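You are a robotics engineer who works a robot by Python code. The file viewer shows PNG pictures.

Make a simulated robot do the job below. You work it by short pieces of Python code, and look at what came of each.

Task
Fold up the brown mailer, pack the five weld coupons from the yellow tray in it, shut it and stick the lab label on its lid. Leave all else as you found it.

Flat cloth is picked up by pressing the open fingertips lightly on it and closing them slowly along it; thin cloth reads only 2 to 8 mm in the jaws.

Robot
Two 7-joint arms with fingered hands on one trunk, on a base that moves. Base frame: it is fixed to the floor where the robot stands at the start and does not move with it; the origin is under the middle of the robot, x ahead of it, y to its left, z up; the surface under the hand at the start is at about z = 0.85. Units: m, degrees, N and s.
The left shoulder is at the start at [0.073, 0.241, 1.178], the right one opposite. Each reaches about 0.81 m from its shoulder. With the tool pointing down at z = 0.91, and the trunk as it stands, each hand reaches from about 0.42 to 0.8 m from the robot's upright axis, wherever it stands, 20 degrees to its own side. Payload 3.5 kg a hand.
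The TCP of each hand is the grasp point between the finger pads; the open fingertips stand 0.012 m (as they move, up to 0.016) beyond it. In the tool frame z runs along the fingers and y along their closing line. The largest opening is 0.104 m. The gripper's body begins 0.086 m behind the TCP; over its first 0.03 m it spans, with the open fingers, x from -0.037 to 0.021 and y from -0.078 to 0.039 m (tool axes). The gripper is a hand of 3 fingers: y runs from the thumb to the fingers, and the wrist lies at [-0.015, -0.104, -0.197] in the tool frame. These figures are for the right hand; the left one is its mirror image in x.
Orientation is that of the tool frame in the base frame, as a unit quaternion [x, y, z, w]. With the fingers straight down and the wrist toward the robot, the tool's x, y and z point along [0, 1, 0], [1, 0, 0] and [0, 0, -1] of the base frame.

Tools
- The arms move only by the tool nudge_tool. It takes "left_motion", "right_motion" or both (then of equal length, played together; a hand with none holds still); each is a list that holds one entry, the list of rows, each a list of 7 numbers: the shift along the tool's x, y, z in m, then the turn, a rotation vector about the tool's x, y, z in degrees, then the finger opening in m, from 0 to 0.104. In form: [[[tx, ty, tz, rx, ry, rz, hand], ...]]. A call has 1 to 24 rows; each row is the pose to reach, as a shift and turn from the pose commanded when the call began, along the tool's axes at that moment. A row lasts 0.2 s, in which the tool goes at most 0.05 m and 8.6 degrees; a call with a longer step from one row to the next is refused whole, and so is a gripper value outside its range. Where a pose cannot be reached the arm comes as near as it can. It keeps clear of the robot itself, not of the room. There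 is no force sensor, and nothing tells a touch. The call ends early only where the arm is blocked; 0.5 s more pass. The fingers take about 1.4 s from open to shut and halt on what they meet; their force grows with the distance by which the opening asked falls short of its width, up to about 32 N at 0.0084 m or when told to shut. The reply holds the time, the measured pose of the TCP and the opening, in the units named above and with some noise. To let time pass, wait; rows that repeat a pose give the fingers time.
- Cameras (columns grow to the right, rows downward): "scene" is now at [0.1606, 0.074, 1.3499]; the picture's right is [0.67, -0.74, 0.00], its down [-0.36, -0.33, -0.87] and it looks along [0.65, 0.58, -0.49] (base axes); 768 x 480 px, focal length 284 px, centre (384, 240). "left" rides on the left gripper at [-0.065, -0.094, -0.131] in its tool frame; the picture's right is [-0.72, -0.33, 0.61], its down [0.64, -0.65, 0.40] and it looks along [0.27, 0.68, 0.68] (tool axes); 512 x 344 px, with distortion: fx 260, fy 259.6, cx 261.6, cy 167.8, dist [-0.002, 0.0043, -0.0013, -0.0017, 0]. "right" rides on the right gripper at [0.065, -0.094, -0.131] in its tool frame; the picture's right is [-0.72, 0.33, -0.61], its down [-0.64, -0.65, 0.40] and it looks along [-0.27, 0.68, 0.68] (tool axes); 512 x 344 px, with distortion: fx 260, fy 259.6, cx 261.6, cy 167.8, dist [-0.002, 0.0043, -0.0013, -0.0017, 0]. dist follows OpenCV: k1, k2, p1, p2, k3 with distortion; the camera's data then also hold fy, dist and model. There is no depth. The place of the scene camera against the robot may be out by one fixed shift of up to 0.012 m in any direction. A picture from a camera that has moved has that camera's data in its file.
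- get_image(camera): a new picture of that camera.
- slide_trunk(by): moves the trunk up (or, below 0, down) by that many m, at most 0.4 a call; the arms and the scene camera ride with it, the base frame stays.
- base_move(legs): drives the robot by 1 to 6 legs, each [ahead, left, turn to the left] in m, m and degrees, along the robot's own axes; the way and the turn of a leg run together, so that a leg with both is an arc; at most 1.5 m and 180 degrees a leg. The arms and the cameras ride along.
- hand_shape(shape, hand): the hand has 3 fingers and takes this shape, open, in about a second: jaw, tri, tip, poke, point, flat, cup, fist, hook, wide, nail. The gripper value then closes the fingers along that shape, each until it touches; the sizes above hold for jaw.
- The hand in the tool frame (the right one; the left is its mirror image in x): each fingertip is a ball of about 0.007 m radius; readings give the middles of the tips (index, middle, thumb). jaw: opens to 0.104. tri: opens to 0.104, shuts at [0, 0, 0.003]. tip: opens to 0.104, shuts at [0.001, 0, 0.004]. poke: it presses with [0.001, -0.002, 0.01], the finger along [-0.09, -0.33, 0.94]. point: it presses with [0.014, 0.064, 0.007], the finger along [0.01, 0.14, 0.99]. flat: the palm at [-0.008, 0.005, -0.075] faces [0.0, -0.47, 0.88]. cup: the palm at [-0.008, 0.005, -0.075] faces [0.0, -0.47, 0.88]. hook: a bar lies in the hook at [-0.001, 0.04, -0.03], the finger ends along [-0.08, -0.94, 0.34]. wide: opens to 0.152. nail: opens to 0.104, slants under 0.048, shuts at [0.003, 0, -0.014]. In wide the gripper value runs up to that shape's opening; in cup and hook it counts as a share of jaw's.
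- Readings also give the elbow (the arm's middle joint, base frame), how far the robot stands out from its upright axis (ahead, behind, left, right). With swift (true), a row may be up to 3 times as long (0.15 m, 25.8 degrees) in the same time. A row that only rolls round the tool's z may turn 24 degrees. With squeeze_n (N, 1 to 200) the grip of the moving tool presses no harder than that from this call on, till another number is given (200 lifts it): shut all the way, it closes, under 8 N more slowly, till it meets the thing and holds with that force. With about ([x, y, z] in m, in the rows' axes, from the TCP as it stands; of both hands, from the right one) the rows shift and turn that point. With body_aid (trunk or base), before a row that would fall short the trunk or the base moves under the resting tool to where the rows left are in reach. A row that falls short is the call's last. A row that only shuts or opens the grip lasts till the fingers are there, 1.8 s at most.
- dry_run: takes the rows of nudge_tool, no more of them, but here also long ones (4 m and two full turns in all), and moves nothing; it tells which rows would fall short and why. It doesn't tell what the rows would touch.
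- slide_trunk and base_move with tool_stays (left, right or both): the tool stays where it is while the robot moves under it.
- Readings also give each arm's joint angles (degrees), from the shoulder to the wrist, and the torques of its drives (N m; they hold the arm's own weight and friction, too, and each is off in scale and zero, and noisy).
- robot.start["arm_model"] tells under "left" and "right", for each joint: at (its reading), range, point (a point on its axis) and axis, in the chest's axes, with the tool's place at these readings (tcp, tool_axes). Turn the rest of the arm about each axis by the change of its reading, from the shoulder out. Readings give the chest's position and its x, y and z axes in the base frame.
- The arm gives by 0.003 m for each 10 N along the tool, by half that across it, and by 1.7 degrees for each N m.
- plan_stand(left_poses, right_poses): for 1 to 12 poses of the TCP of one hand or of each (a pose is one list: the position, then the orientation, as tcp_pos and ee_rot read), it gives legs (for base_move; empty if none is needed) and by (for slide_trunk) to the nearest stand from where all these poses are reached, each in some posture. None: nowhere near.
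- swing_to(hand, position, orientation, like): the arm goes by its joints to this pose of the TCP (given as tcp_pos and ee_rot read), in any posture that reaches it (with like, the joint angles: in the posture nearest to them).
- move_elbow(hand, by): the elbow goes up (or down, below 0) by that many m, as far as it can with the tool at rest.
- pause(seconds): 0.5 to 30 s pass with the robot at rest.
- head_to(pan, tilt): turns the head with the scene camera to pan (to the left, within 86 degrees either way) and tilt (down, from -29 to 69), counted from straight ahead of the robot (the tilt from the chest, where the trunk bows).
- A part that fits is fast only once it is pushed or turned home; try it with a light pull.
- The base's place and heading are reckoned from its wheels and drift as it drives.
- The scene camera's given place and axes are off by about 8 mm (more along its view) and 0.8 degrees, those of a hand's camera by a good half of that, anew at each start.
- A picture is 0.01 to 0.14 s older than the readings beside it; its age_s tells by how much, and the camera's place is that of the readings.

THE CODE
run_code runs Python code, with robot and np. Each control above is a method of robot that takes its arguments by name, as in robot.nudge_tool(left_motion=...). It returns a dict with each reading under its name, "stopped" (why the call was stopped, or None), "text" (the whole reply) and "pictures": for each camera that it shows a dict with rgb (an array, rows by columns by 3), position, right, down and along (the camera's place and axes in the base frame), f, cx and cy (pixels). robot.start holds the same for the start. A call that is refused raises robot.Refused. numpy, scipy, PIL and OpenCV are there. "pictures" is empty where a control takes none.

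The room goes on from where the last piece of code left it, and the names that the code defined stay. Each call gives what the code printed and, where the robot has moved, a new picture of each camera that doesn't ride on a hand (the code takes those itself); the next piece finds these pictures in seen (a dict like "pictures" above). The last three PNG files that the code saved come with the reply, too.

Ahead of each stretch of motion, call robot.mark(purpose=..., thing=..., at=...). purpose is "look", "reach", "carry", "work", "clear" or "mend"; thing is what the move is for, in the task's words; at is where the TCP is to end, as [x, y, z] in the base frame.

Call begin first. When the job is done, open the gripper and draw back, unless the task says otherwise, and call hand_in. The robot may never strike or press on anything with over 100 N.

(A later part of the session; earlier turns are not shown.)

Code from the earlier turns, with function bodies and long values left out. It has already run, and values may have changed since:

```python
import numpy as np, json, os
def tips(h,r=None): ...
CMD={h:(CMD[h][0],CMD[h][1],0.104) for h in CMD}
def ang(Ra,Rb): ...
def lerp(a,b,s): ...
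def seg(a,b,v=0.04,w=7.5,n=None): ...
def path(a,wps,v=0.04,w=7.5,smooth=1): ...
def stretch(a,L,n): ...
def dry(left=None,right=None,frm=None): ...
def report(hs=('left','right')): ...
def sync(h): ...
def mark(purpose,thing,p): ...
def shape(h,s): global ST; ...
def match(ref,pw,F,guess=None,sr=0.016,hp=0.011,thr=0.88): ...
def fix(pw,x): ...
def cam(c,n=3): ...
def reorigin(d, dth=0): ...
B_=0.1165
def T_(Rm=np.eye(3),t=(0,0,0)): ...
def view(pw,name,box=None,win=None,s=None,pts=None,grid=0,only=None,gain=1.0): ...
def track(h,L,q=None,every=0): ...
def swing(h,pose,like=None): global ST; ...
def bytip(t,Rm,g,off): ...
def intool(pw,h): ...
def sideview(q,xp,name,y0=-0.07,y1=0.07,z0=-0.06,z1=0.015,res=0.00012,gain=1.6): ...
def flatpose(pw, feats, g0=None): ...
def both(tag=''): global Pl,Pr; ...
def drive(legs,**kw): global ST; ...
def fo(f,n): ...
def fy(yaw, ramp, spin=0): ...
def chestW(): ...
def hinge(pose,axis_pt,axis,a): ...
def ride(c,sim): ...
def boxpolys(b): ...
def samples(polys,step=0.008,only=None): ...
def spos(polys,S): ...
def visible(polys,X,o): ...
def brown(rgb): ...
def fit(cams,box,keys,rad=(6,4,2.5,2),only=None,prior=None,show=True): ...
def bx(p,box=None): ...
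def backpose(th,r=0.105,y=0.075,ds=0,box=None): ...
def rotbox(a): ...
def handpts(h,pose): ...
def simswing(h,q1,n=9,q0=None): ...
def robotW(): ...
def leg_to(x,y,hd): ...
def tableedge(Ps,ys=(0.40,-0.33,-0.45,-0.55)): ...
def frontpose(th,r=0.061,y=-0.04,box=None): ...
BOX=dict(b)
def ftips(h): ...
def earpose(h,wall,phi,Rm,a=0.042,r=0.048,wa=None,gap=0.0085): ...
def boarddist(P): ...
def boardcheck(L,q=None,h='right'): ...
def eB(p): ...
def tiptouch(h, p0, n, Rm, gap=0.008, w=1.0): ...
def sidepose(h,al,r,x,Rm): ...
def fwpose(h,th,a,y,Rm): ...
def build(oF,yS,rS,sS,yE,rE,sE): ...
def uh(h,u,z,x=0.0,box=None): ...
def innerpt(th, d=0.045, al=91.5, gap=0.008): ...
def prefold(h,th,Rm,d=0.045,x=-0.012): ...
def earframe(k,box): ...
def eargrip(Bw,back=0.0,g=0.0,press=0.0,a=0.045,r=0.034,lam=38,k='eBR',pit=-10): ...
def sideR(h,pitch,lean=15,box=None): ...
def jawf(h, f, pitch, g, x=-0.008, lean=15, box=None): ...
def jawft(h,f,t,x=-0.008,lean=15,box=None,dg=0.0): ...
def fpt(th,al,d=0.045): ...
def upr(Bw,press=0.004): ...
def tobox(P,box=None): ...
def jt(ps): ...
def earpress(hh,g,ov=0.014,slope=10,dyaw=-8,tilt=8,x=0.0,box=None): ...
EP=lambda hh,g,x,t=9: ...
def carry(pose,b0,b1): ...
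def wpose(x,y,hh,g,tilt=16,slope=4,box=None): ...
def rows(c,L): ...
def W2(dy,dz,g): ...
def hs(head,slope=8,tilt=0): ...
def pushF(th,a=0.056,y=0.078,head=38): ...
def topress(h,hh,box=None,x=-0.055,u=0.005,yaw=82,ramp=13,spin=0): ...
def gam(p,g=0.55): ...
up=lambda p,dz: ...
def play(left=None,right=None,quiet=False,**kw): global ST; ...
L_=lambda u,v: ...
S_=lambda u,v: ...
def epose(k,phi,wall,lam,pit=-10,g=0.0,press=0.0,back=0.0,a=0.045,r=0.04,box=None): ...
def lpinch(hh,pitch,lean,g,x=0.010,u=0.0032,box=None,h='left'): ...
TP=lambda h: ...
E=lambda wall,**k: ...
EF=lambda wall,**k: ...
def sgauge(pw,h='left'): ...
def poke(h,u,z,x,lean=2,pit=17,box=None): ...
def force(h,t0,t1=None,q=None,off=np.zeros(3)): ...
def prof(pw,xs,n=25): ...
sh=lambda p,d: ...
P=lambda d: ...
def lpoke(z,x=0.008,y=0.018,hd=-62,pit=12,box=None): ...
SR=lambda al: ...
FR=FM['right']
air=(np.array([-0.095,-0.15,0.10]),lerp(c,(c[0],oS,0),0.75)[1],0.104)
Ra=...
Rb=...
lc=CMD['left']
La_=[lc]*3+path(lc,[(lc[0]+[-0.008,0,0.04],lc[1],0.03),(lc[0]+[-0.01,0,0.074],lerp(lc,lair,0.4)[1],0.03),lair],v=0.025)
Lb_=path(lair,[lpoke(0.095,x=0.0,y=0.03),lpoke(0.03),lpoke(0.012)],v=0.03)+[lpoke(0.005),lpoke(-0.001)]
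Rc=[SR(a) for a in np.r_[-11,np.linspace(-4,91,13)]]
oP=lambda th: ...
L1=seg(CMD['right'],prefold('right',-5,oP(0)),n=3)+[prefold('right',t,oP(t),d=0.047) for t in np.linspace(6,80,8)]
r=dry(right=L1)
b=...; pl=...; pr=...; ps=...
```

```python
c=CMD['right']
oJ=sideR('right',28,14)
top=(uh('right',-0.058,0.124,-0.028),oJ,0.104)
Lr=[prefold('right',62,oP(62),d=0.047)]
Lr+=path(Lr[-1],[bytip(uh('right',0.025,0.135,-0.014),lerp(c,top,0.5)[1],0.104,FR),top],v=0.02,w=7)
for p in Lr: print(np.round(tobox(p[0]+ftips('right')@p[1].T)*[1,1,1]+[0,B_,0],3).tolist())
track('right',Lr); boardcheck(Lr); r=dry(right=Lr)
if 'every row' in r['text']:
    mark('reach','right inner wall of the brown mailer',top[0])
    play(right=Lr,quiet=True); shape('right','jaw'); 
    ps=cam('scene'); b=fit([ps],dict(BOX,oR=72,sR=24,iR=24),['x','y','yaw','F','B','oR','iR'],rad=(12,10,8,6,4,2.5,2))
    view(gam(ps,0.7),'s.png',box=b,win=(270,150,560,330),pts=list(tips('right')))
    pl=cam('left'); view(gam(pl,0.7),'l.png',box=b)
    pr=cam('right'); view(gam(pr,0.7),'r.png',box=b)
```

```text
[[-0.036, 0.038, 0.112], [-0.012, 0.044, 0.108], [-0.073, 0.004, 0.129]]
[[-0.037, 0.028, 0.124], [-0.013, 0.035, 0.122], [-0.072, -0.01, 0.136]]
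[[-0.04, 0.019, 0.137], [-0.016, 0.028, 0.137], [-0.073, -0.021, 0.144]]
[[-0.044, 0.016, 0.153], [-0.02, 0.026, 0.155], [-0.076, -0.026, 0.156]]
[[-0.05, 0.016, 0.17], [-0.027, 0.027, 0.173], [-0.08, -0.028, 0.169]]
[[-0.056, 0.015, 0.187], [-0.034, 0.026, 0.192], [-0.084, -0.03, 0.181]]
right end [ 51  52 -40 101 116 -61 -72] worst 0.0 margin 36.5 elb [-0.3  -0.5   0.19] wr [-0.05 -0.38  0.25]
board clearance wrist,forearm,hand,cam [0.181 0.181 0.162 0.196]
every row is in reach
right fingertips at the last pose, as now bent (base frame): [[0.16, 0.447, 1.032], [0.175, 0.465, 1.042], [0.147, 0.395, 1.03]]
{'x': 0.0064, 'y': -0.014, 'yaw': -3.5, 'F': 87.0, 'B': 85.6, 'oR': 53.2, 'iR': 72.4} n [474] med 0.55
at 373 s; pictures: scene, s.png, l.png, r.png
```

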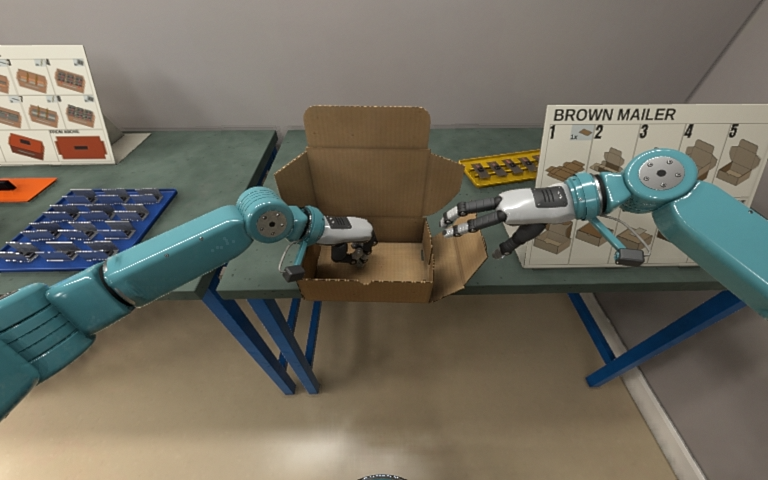

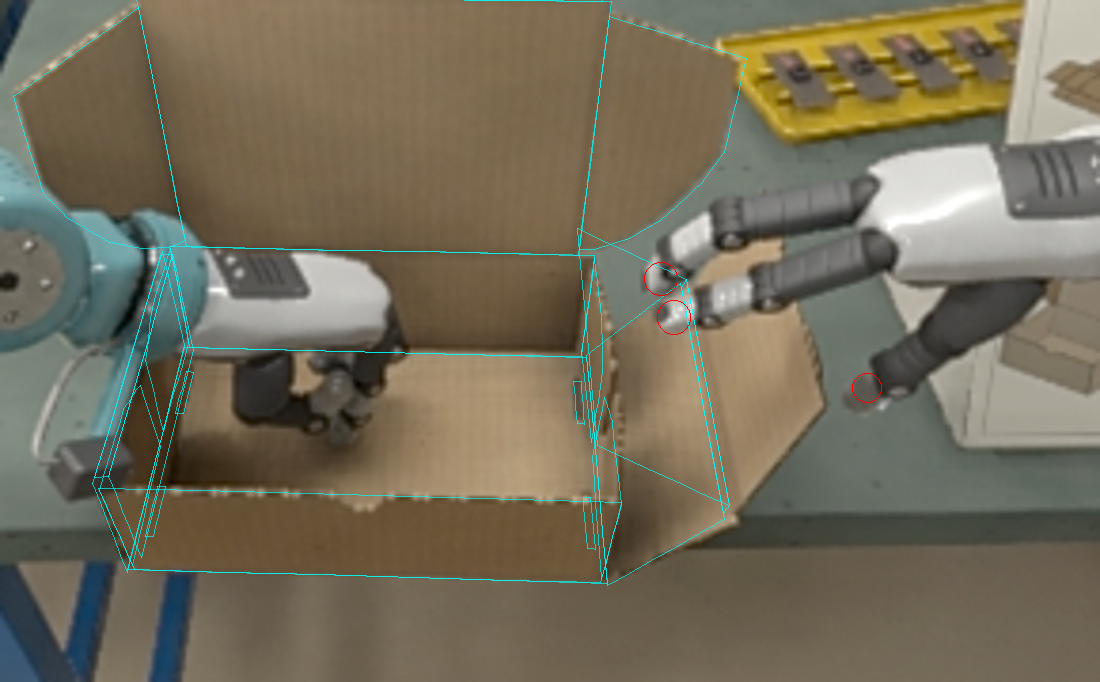

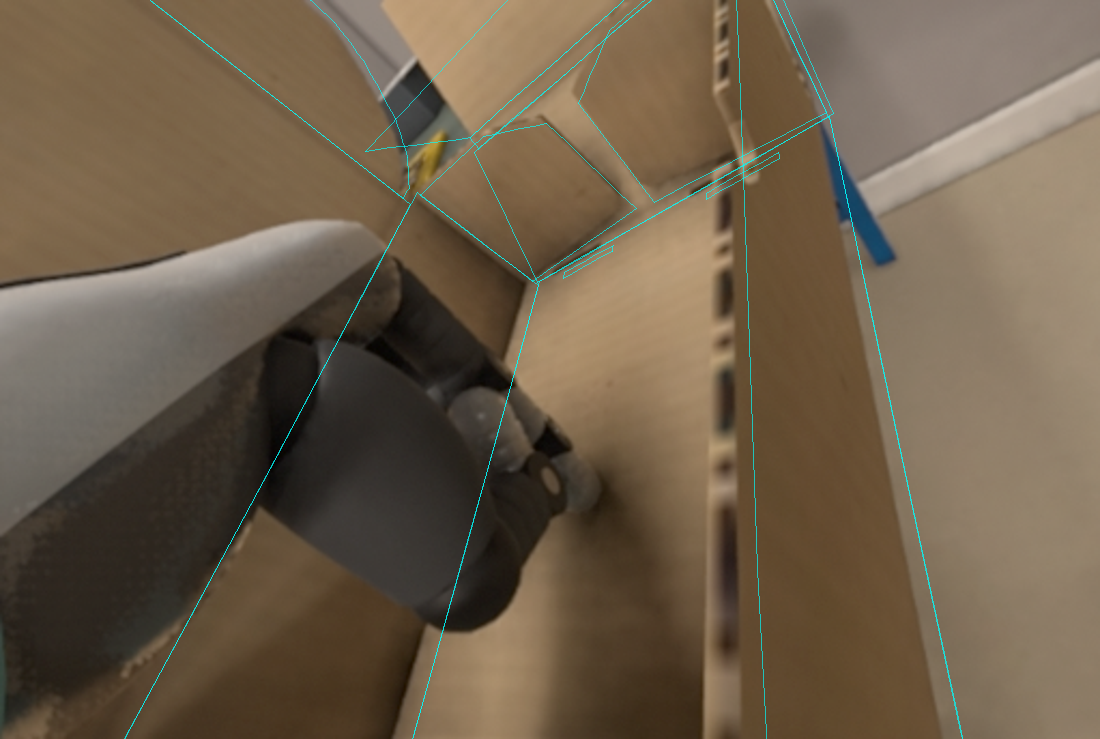

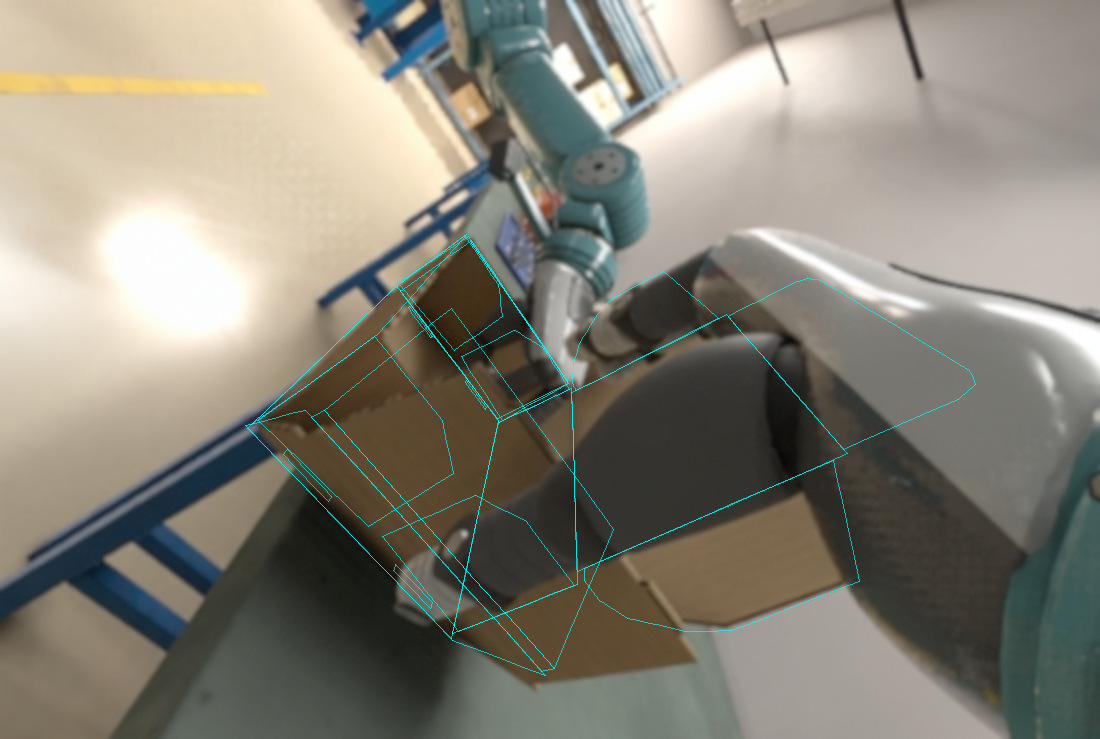

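```python
b=fit([ps],dict(b,oR=50,sR=13,iR=13),['x','y','yaw','oR','iR'],rad=(8,6,4,2.5,2))
view(gam(ps,0.7),'s.png',box=b,win=(270,150,560,330),pts=list(tips('right')))
view(gam(pr,0.7),'r.png',box=b)
report()
for n in('oR','iR'): print(n,np.round(tobox(boxpolys(b)[n],b)+[0,B_,0],3).tolist())
print(np.round(tobox(tips('right'),b)+[0,B_,0],3))
```

```text
{'x': 0.0065, 'y': -0.0141, 'yaw': -3.4, 'oR': 49.5, 'iR': 12.2} n [536] med 0.5
left tcp [ 0.021  -0.0027  0.0108] err mm [-0.6 -1.5  8.4] rot [-0.2 -0.3 -0.1] g 0.0002 q [61.1, 32.6, -64.5, 94.0, 70.4, -46.4, -14.7]
   tips tool [[-0.0037, -0.011, -0.0026], [0.0095, -0.0033, -0.0463], [-0.0066, -0.0029, -0.0406]] 
   tips W [[0.0129, 0.0061, 0.011], [0.024, 0.0131, 0.0554], [0.0101, 0.005, 0.0498]] tq [5.85, 4.09, -0.15, -1.06, -0.89, -1.19, -0.25] elb [-0.21  0.35  0.17]
right tcp [-0.0281 -0.1933  0.1244] err mm [-0.5 -0.1  0.4] rot [-0.2 -0.   0.1] g 0.0984 q [51.9, 52.1, -40.4, 100.9, 116.7, -60.4, -72.2]
   tips tool [[0.0063, 0.057, 0.0038], [-0.0111, 0.0615, 0.0042], [0.0105, -0.0514, 0.0044]] 
   tips W [[-0.0368, -0.1405, 0.1454], [-0.0202, -0.1373, 0.1514], [-0.0341, -0.2364, 0.0948]] tq [7.76, 4.37, 5.32, 2.5, 0.57, 0.5, 0.06] elb [-0.3 -0.5  0.2]
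oR [[-0.075, 0.0, 0.001], [0.075, -0.0, 0.001], [0.075, -0.048, 0.057], [-0.075, -0.048, 0.057]]
iR [[-0.072, -0.051, 0.062], [0.072, -0.051, 0.062], [0.069, -0.07, 0.131], [-0.069, -0.07, 0.131]]
[[-0.036 -0.012  0.145]
 [-0.019 -0.008  0.151]
 [-0.027 -0.108  0.095]]
at 373 s; pictures: s.png, r.png
```

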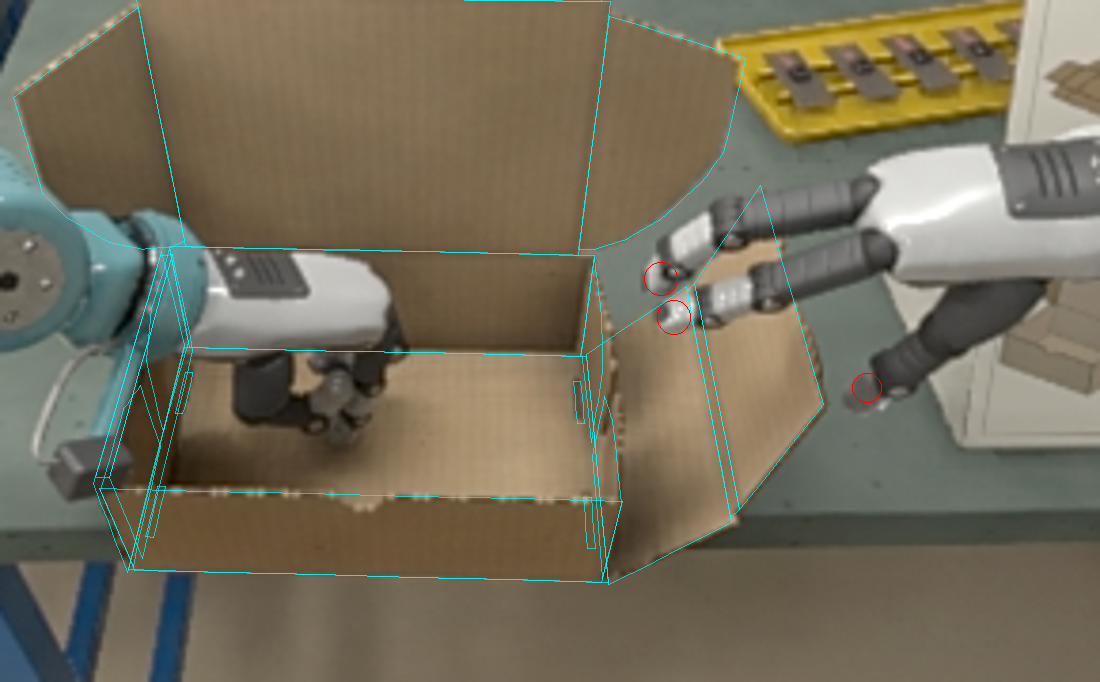

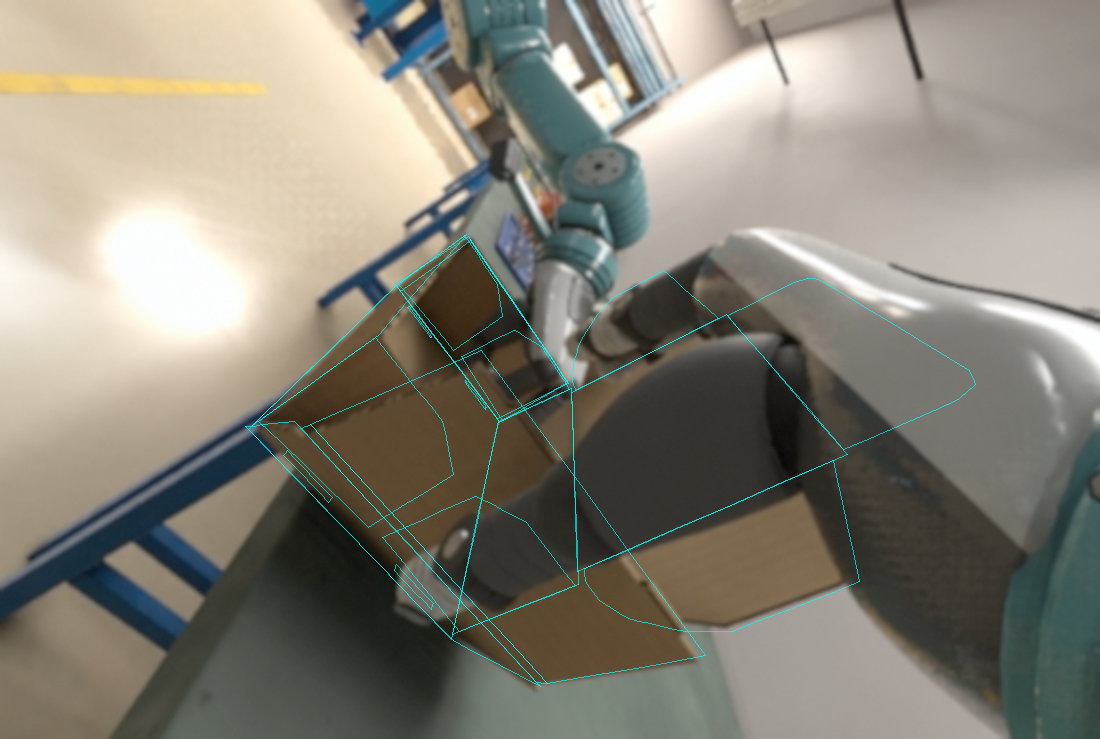

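```python
BOX.update({k:b[k] for k in('x','y','yaw','F','B','oR','sR','iR')})
J=lambda f,p,g,x=-0.02: jawf('right',f,p,g,x=x,lean=14)
R1=path(CMD['right'],[J((-0.03,0.162),31,0.09),J((-0.088,0.158),36,0.066),J((-0.092,0.125),38,0.055)],v=0.025,w=7)
R2=[J(fpt(th,al,0.05),p,0.055) for th,al,p in zip([25,27,30,32,34,36],[48,57,66,75,83,89],[38,38,37,35,33,31])]
R3=[J(fpt(th,al,d),p,g,x) for th,al,d,x,p,g in zip([45,55,65,74,83,92],[91,91.5,91.5,91.5,91,90.5],[0.05,0.05,0.05,0.05,0.049,0.048],[-0.02,-0.021,-0.022,-0.023,-0.024,-0.025],[30,30,30,30,29,28],[0.055,0.055,0.059,0.059,0.059,0.059])]
R4=[jawft('right',fpt(th,90,d),(-0.0082,ht),x=x,lean=14,dg=-0.002) for th,d,ht,x in zip([100,108,116,124,132,140],[0.047,0.047,0.047,0.047,0.047,0.047],[0.053,0.052,0.051,0.049,0.047,0.045],[-0.026,-0.027,-0.028,-0.029,-0.03,-0.03])]
for p in R1+R2+R3+R4: print([np.round(tobox(t)+[0,B_,0],3).tolist() for t in jt(p)],round(p[2],4))
track('right',R1+R2+R3+R4); boardcheck(R1+R2+R3+R4); r=dry(right=R1+R2+R3+R4)
if 'every row' in r['text']:
    mark('work','right side wall of the brown mailer',R3[-1][0])
    play(right=R1+R2+R3)
    ps=cam('scene'); b=fit([ps],dict(BOX,oR=91,sR=44,iR=44),['x','y','yaw','F','B','oR','iR'],rad=(8,6,4,2.5,2))
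    view(gam(ps,0.7),'s.png',box=b,win=(270,170,520,330),pts=list(tips('right')))
    pl=cam('left'); view(gam(pl,0.7),'l.png',pts=list(tips('right')))
    pr=cam('right'); view(gam(pr,0.7),'r.png')
    print(np.round(tobox(tips('right'),b)+[0,B_,0],4))
```

```text
[[-0.022, -0.033, 0.158], [-0.01, -0.12, 0.107]] 0.09
[[-0.02, -0.059, 0.16], [-0.008, -0.134, 0.112]] 0.078
[[-0.02, -0.082, 0.154], [-0.009, -0.145, 0.11]] 0.066
[[-0.02, -0.09, 0.142], [-0.009, -0.148, 0.099]] 0.0605
[[-0.02, -0.092, 0.125], [-0.01, -0.145, 0.085]] 0.055
[[-0.02, -0.075, 0.107], [-0.01, -0.127, 0.067]] 0.055
[[-0.02, -0.055, 0.117], [-0.01, -0.108, 0.077]] 0.055
[[-0.02, -0.034, 0.125], [-0.01, -0.087, 0.086]] 0.055
[[-0.02, -0.012, 0.128], [-0.011, -0.067, 0.091]] 0.055
[[-0.02, 0.008, 0.128], [-0.011, -0.048, 0.093]] 0.055
[[-0.02, 0.023, 0.126], [-0.012, -0.035, 0.093]] 0.055
[[-0.02, 0.034, 0.121], [-0.012, -0.024, 0.088]] 0.055
[[-0.021, 0.042, 0.114], [-0.013, -0.016, 0.082]] 0.055
[[-0.022, 0.048, 0.107], [-0.013, -0.013, 0.072]] 0.059
[[-0.023, 0.052, 0.1], [-0.014, -0.009, 0.065]] 0.059
[[-0.024, 0.054, 0.092], [-0.016, -0.009, 0.059]] 0.059
[[-0.025, 0.054, 0.085], [-0.017, -0.009, 0.052]] 0.059
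[[-0.026, 0.052, 0.078], [-0.02, -0.007, 0.053]] 0.0522
[[-0.027, 0.051, 0.071], [-0.022, -0.007, 0.052]] 0.0498
[[-0.028, 0.05, 0.064], [-0.025, -0.007, 0.051]] 0.047
[[-0.029, 0.048, 0.058], [-0.027, -0.007, 0.049]] 0.0441
[[-0.03, 0.045, 0.051], [-0.029, -0.007, 0.047]] 0.0406
[[-0.03, 0.041, 0.046], [-0.03, -0.007, 0.045]] 0.0367
right end [ 67  39 -65 107  75 -61 -33] worst 0.0002 margin 32.6 elb [-0.23 -0.44  0.2 ] wr [-0.07 -0.22  0.24]
board clearance wrist,forearm,hand,cam [0.134 0.134 0.127 0.155]
every row is in reach
right fingertips at the last pose, as now bent (base frame): [[0.153, 0.513, 0.895], [0.167, 0.523, 0.898], [0.183, 0.409, 0.891]]
right tcp [-0.0197 -0.1074  0.0729] err mm [1.  0.9 1.8] rot [ 0.2 -0.1 -0.3] g 0.06 q [51.9, 41.2, -49.4, 99.1, 105.7, -50.9, -68.8]
   tips tool [[0.0055, 0.039, 0.003], [-0.0111, 0.036, 0.0045], [0.0007, -0.0381, 0.0034]] 
   tips W [[-0.0265, -0.0711, 0.0869], [-0.0099, -0.0741, 0.0883], [-0.0173, -0.1396, 0.0523]] tq [7.43, 3.0, 4.62, 3.77, 0.28, 0.0, 0.11] elb [-0.27 -0.46  0.16]
{'x': 0.0061, 'y': -0.0151, 'yaw': -3.5, 'F': 88.4, 'B': 85.5, 'oR': 89.5, 'iR': 44.8} n [453] med 0.47
[[-0.0292  0.0586  0.0869]
 [-0.0124  0.0566  0.0883]
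 [-0.0158 -0.0092  0.0523]]
at 377 s; pictures: scene, s.png, l.png, r.png
```

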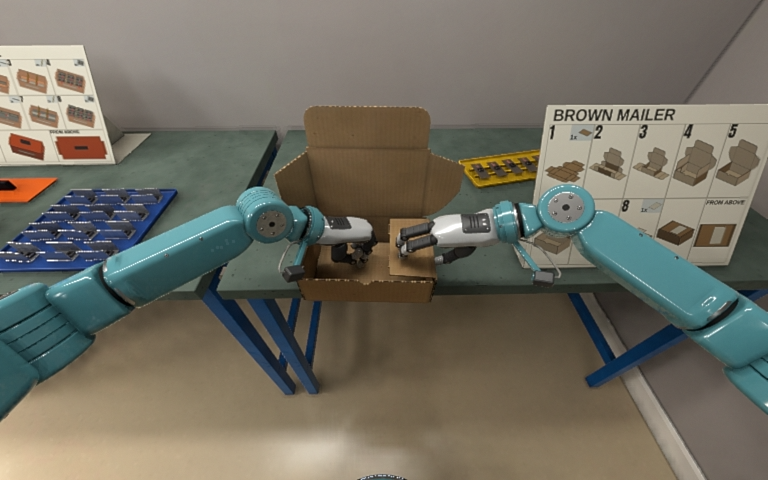

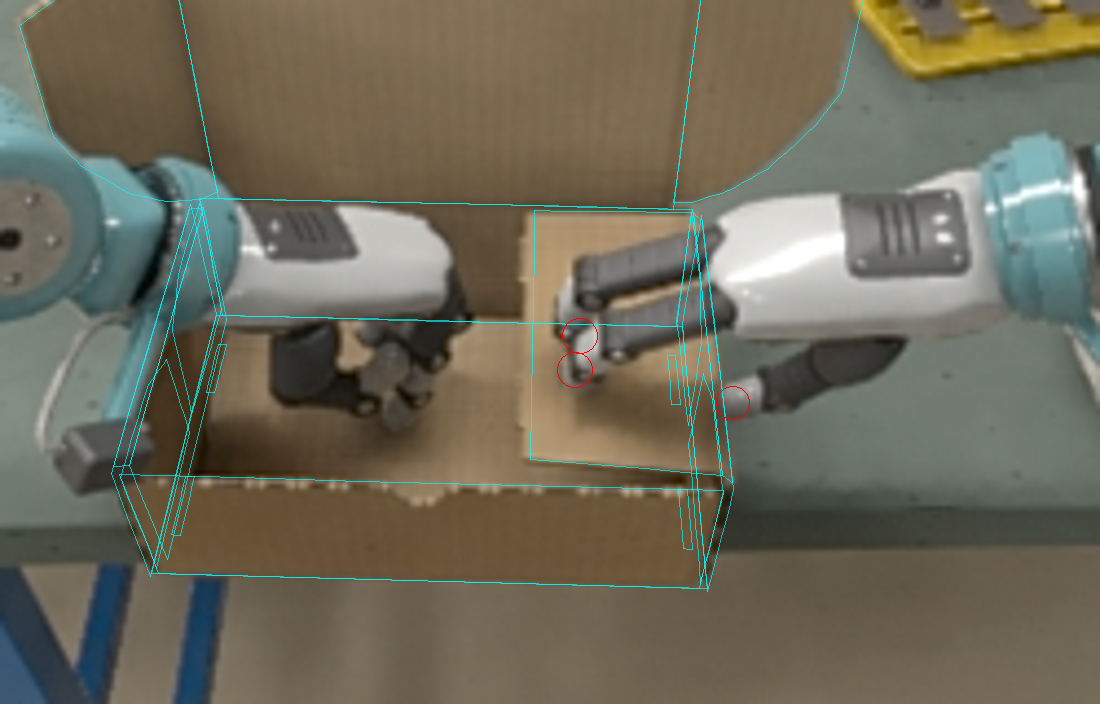

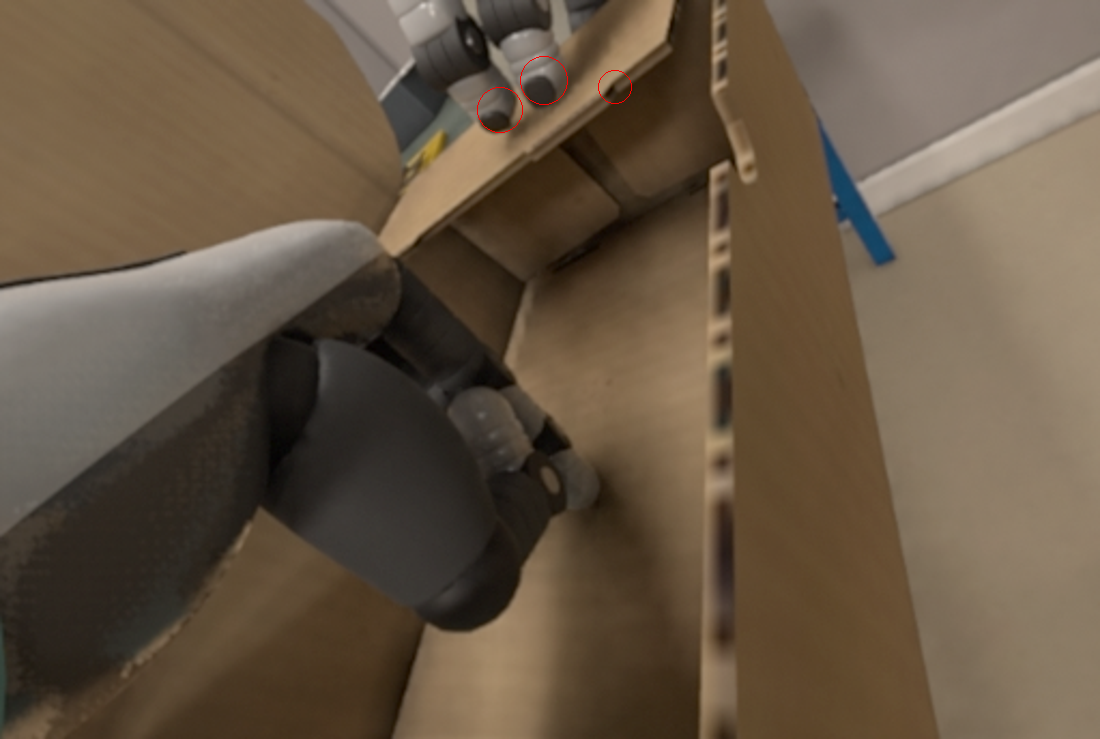

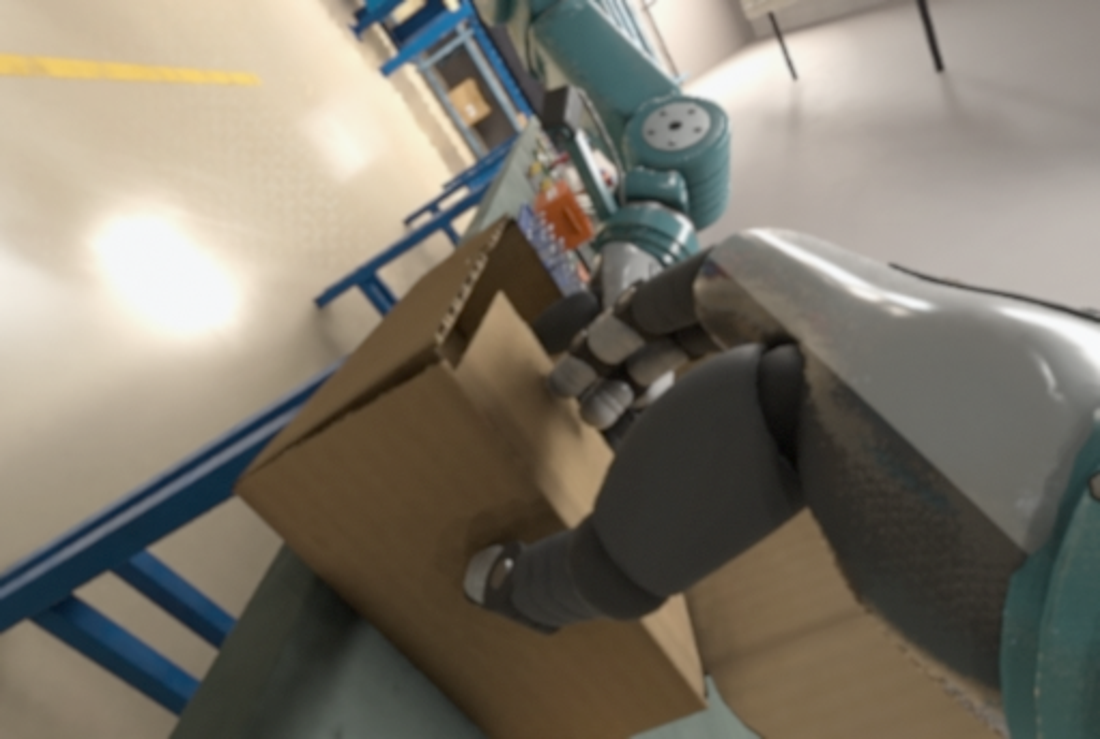

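```python
BOX.update({k:b[k] for k in('x','y','yaw','F','B')})
R4=[jawft('right',fpt(th,90,d),(-0.0078,ht),x=x,lean=14,dg=-0.003) for th,d,ht,x in zip([100,109,118,127,136,144,152],[0.048,0.048,0.048,0.049,0.050,0.051,0.053],[0.052,0.051,0.049,0.046,0.042,0.038,0.033],[-0.026,-0.027,-0.028,-0.029,-0.03,-0.031,-0.031])]
for p in R4: print([np.round(tobox(t)+[0,B_,0],3).tolist() for t in jt(p)],round(p[2],4))
mark('work','right inner wall of the brown mailer',R4[-1][0])
play(right=R4+[R4[-1]])
ps=cam('scene'); b=fit([ps],dict(BOX,oR=90,sR=65,iR=85),['x','y','yaw','F','B','oR','iR'],rad=(8,6,4,2.5,2))
view(gam(ps,0.7),'s.png',box=b,win=(270,170,520,330),pts=list(tips('right')))
pl=cam('left'); view(gam(pl,0.7),'l.png',pts=list(tips('right')))
pr=cam('right'); view(gam(pr,0.7),'r.png')
print(np.round(tobox(tips('right'),b)+[0,B_,0],4))
```

```text
[[-0.026, 0.052, 0.077], [-0.02, -0.006, 0.053]] 0.052
[[-0.027, 0.052, 0.07], [-0.022, -0.006, 0.051]] 0.0491
[[-0.028, 0.05, 0.062], [-0.025, -0.006, 0.049]] 0.046
[[-0.029, 0.048, 0.054], [-0.027, -0.006, 0.046]] 0.0432
[[-0.03, 0.045, 0.046], [-0.029, -0.006, 0.042]] 0.0395
[[-0.031, 0.041, 0.04], [-0.031, -0.006, 0.038]] 0.0355
[[-0.031, 0.037, 0.033], [-0.031, -0.006, 0.033]] 0.0311
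right tcp [-0.031  -0.1142  0.0369] err mm [ 0.8 -0.   1.1] rot [-0.1 -0.4 -0.1] g 0.0303 q [64.5, 38.2, -64.6, 107.7, 71.8, -61.4, -32.9]
   tips tool [[0.0047, 0.0198, 0.0031], [-0.0111, 0.0221, 0.0029], [-0.0002, -0.0178, 0.0018]] 
   tips W [[-0.0335, -0.0942, 0.0326], [-0.0181, -0.0929, 0.0368], [-0.0315, -0.132, 0.0353]] tq [8.09, 0.15, 4.6, 2.7, 0.31, 0.66, 0.03] elb [-0.23 -0.44  0.19]
{'x': 0.0061, 'y': -0.0141, 'yaw': -4.0, 'F': 88.0, 'B': 85.6, 'oR': 93.9, 'iR': 91.8} n [441] med 0.47
[[-0.034   0.0338  0.0326]
 [-0.0187  0.0362  0.0368]
 [-0.0293 -0.0038  0.0353]]
at 379 s; pictures: scene, s.png, l.png, r.png
```

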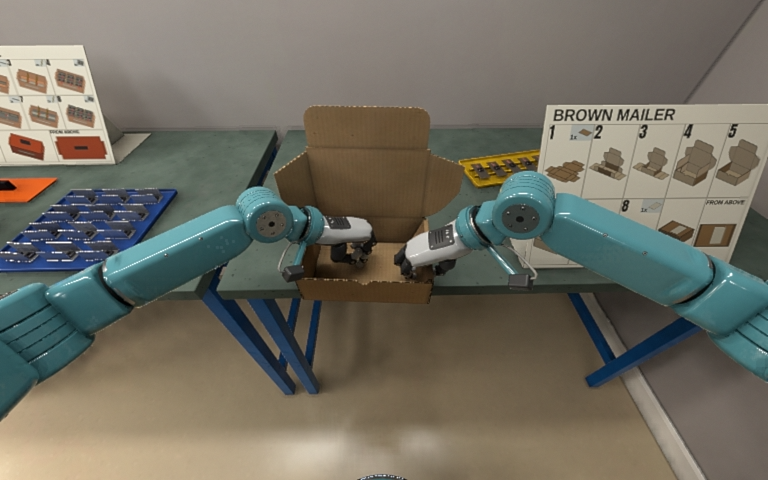

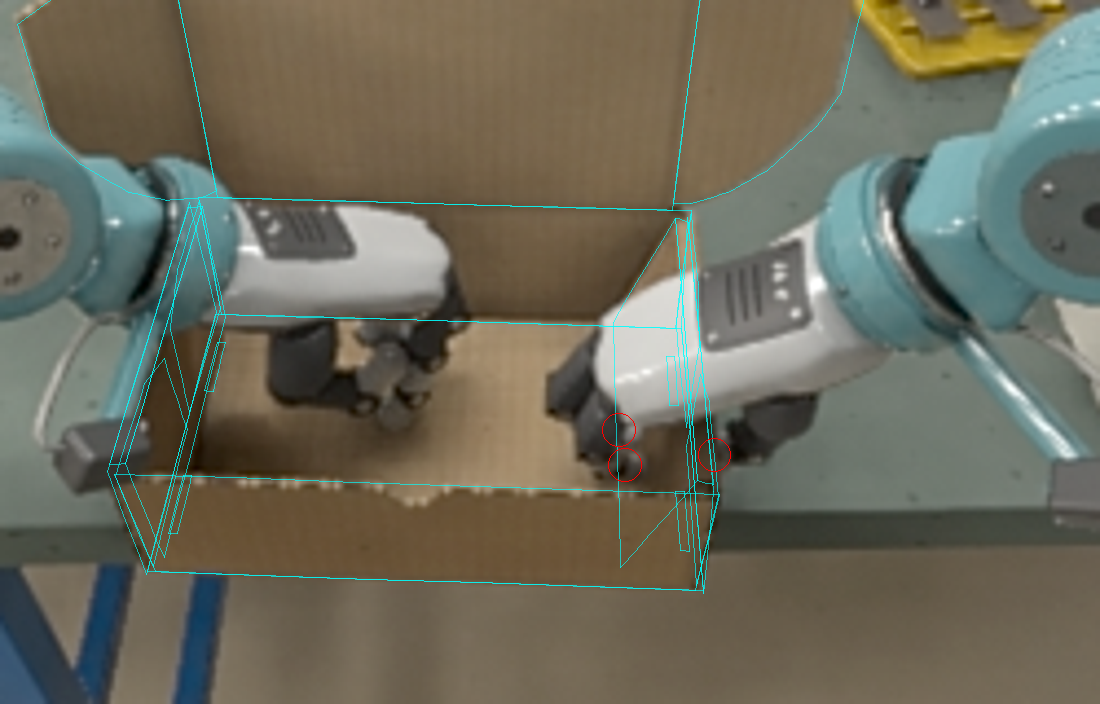

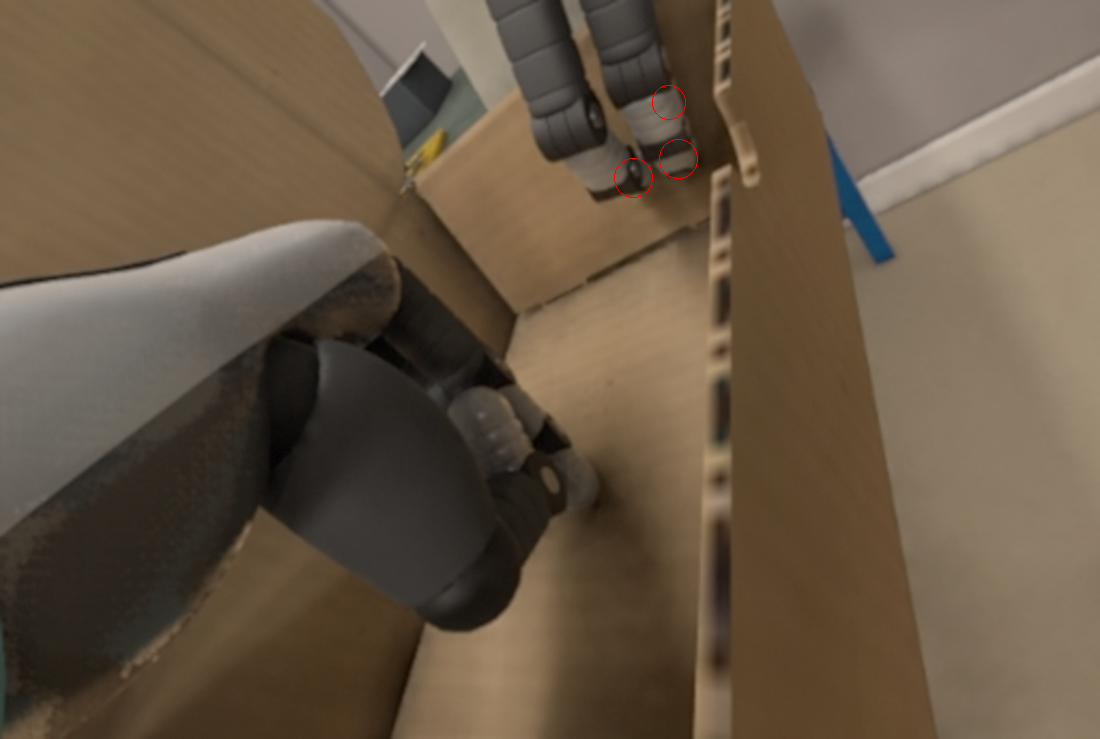

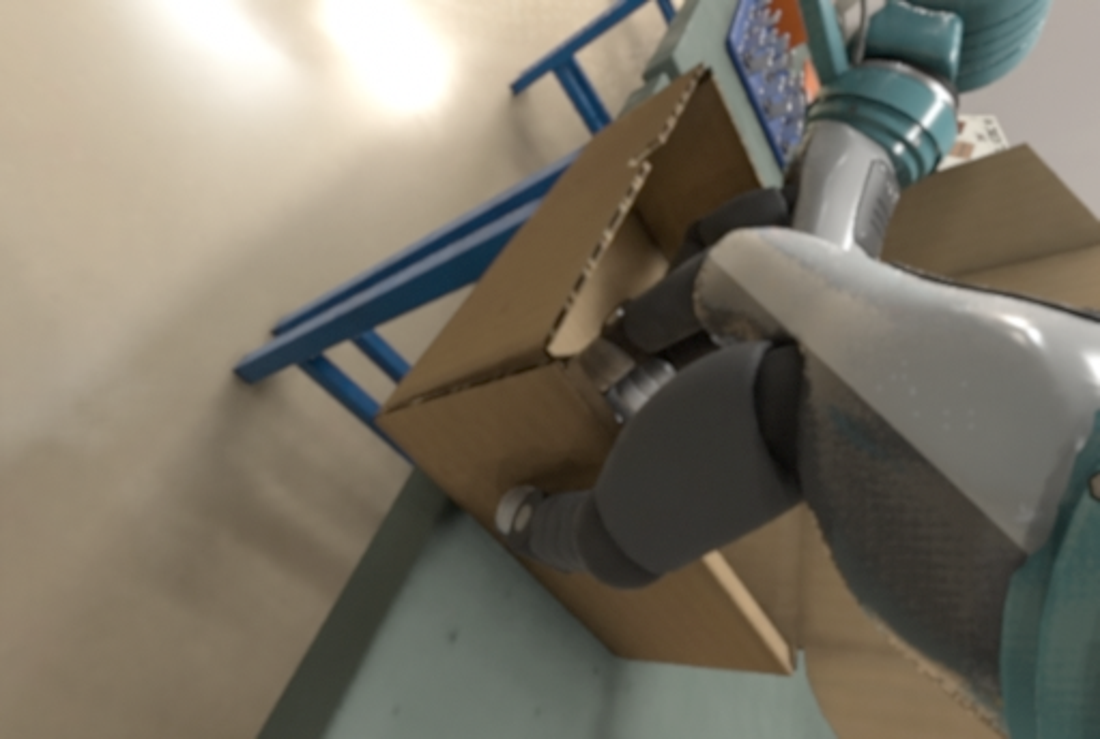

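```python
BOX.update({k:b[k] for k in('x','y','yaw','F','B')})
RP=lambda hh,pit,g,u: lpinch(hh,pit,14,g,x=-0.031,u=u,h='right')
R5=[RP(0.030,-3,0.023,0.0115),RP(0.026,-5,0.015,0.008),RP(0.024,-6,0.006,0.005),RP(0.023,-6,0.0,0.003)]+[RP(0.0225,-6,0.0,0.0022)]*7
print(np.round(tobox(CMD['right'][0])+[0,B_,0],4),[round(ang(CMD['right'][1],R5[0][1]),1)])
play(right=R5)
ps=cam('scene'); b=fit([ps],dict(BOX,oR=90,sR=68,iR=112),['x','y','yaw','F','B'])
view(gam(ps,0.7),'s.png',box=b,win=(270,170,520,330),pts=list(tips('right')))
pl=cam('left',8); view(gam(pl,0.7),'l.png',win=(170,0,370,180))
pr=cam('right',12); view(gam(pr,0.45),'r.png',win=(225,115,325,195))
print(np.round(tobox(tips('right'),b)+[0,B_,0],4)); sgauge(pr,'right')
```

```text
[-0.0308  0.014   0.0358] [np.float64(2.9)]
right tcp [-0.0304 -0.1183  0.0336] err mm [ 2.4  7.7 11.1] rot [ 1.4 -1.   0.1] g 0.0232 q [65.8, 37.3, -66.1, 108.2, 67.9, -64.5, -28.7]
   tips tool [[0.0067, 0.0198, 0.0031], [-0.011, 0.0185, 0.0034], [0.0003, -0.0125, 0.0014]] 
   tips W [[-0.0342, -0.0984, 0.0274], [-0.0172, -0.101, 0.0318], [-0.0315, -0.1308, 0.0331]] tq [2.6, 6.61, -2.81, -3.13, -0.58, -4.36, -0.11] elb [-0.23 -0.44  0.2 ]
{'x': 0.0062, 'y': -0.014, 'yaw': -4.0, 'F': 87.3, 'B': 85.5} n [427] med 0.46
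[[-0.0343  0.0294  0.0274]
 [-0.0171  0.028   0.0318]
 [-0.0293 -0.0027  0.0331]]
0 167.7 146 | 40 144.8 181 | 50 140.1 179 | 60 135.3 174 | 70 130.1 164 | 80 124.3 152 | 90 117.3 137 |
at 383 s; pictures: scene, s.png, l.png, r.png
```

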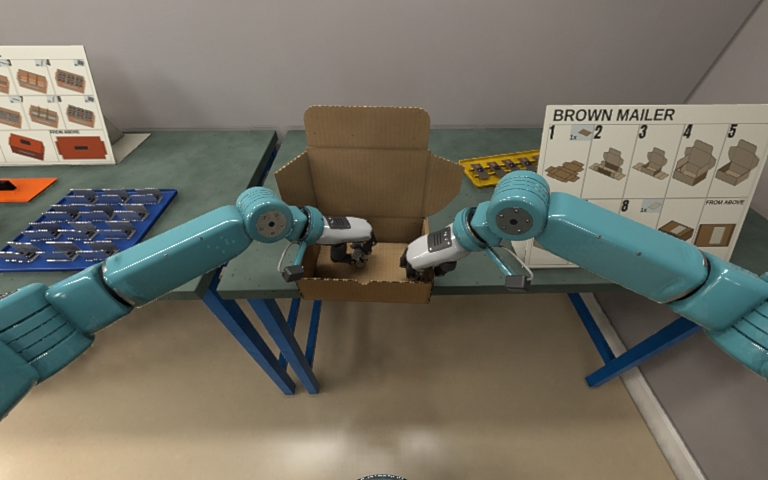

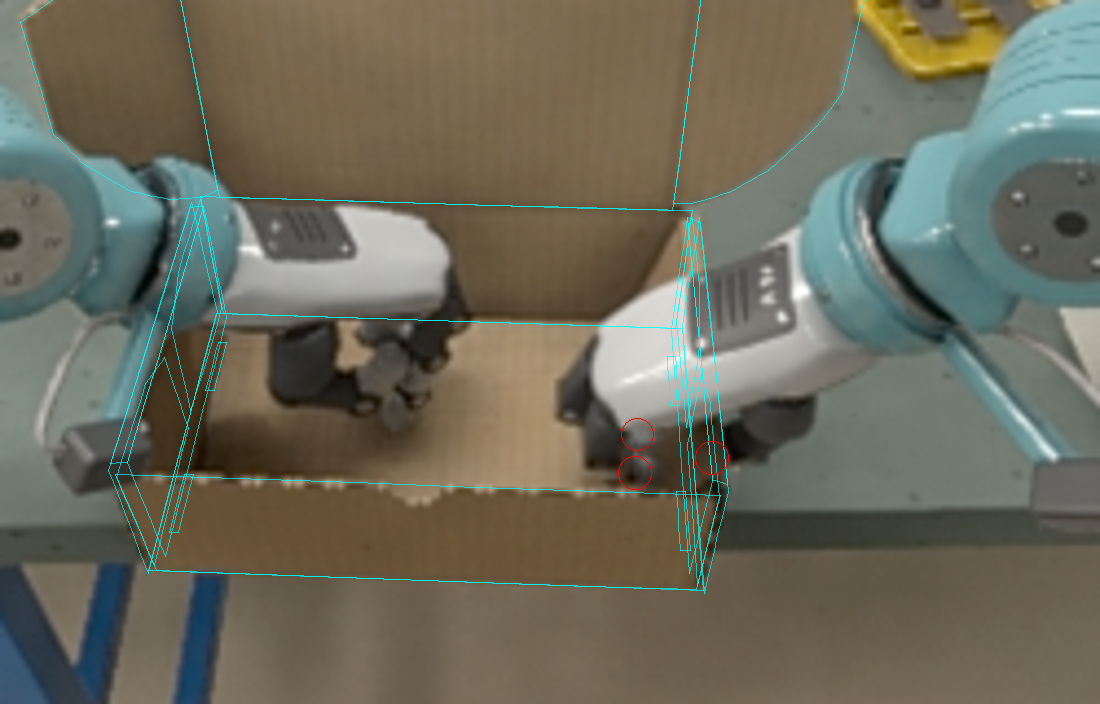

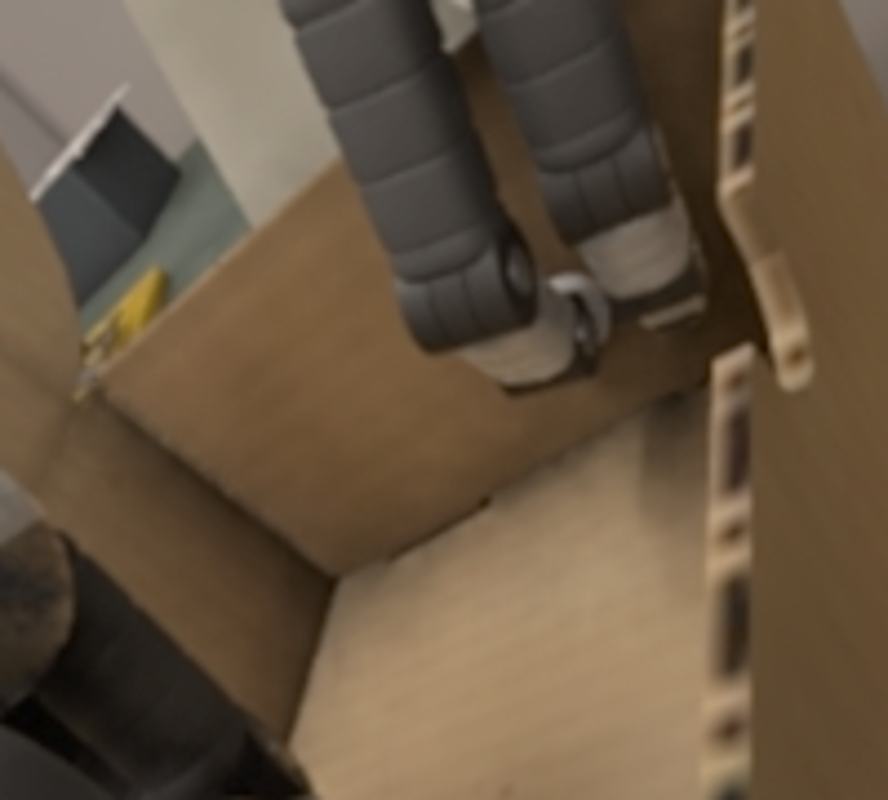

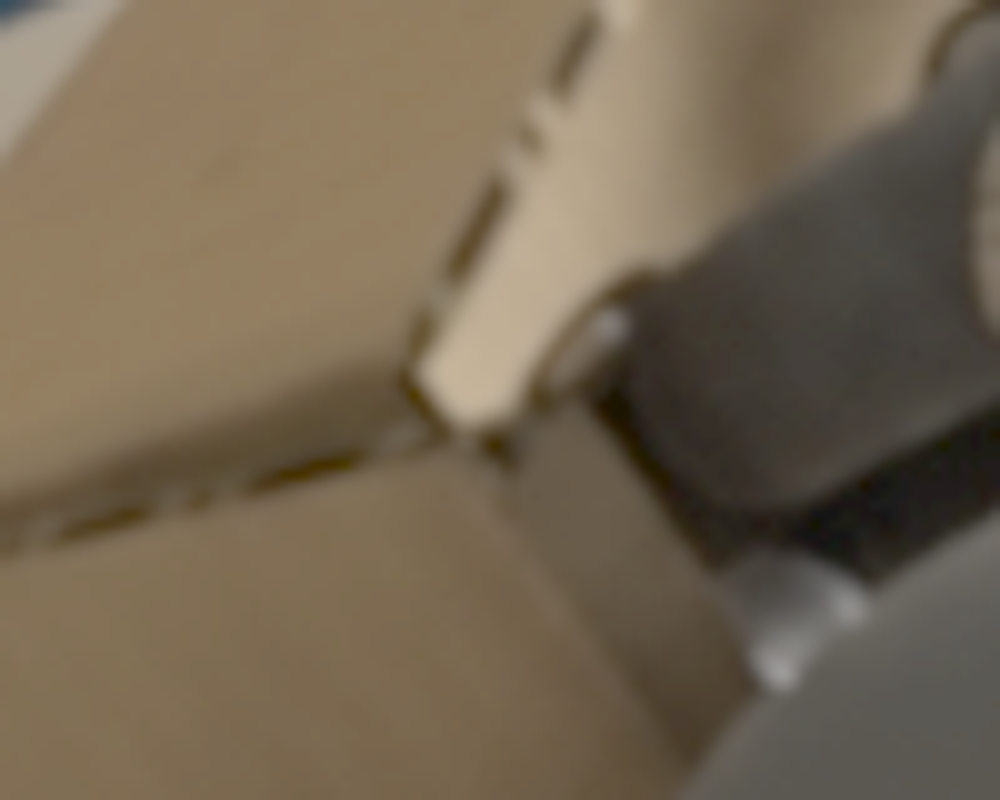

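```python
R6=[RP(0.028,-6,0.0,0.006),RP(0.033,-6,0.0,0.008),RP(0.036,-6,0.0,0.008),RP(0.036,-6,0.0,0.007),RP(0.036,-6,0.0,0.006),RP(0.035,-6,0.0,0.005),RP(0.035,-6,0.0,0.005)]
play(right=R6)
ps=cam('scene'); b=fit([ps],dict(BOX,oR=90,sR=68,iR=112),['x','y','yaw','F','B'])
view(gam(ps,0.7),'s.png',box=b,win=(270,170,520,330),pts=list(tips('right')))
pl=cam('left',8); view(gam(pl,0.7),'l.png',win=(170,0,370,180))
pr=cam('right',12); view(gam(pr,0.45),'r.png',win=(225,115,325,195))
print(np.round(tobox(tips('right'),b)+[0,B_,0],4))
```

```text
right tcp [-0.0331 -0.1219  0.0324] err mm [-0.5  1.2 -2.6] rot [ 0.1 -0.2 -0. ] g 0.0106 q [66.3, 37.1, -66.3, 108.2, 68.0, -66.3, -28.3]
   tips tool [[0.004, 0.0114, 0.0032], [-0.0111, 0.0113, 0.0023], [-0.0005, -0.0078, 0.0005]] 
   tips W [[-0.0351, -0.1107, 0.0272], [-0.0207, -0.1118, 0.0318], [-0.0332, -0.1297, 0.0328]] tq [10.39, 0.69, 8.01, 4.09, 0.23, 1.35, 0.14] elb [-0.23 -0.43  0.2 ]
{'x': 0.0063, 'y': -0.0141, 'yaw': -3.9, 'F': 85.8, 'B': 85.4} n [423] med 0.47
[[-0.0347  0.0173  0.0272]
 [-0.0203  0.0173  0.0318]
 [-0.0315 -0.0015  0.0328]]
at 385 s; pictures: scene, s.png, l.png, r.png
```

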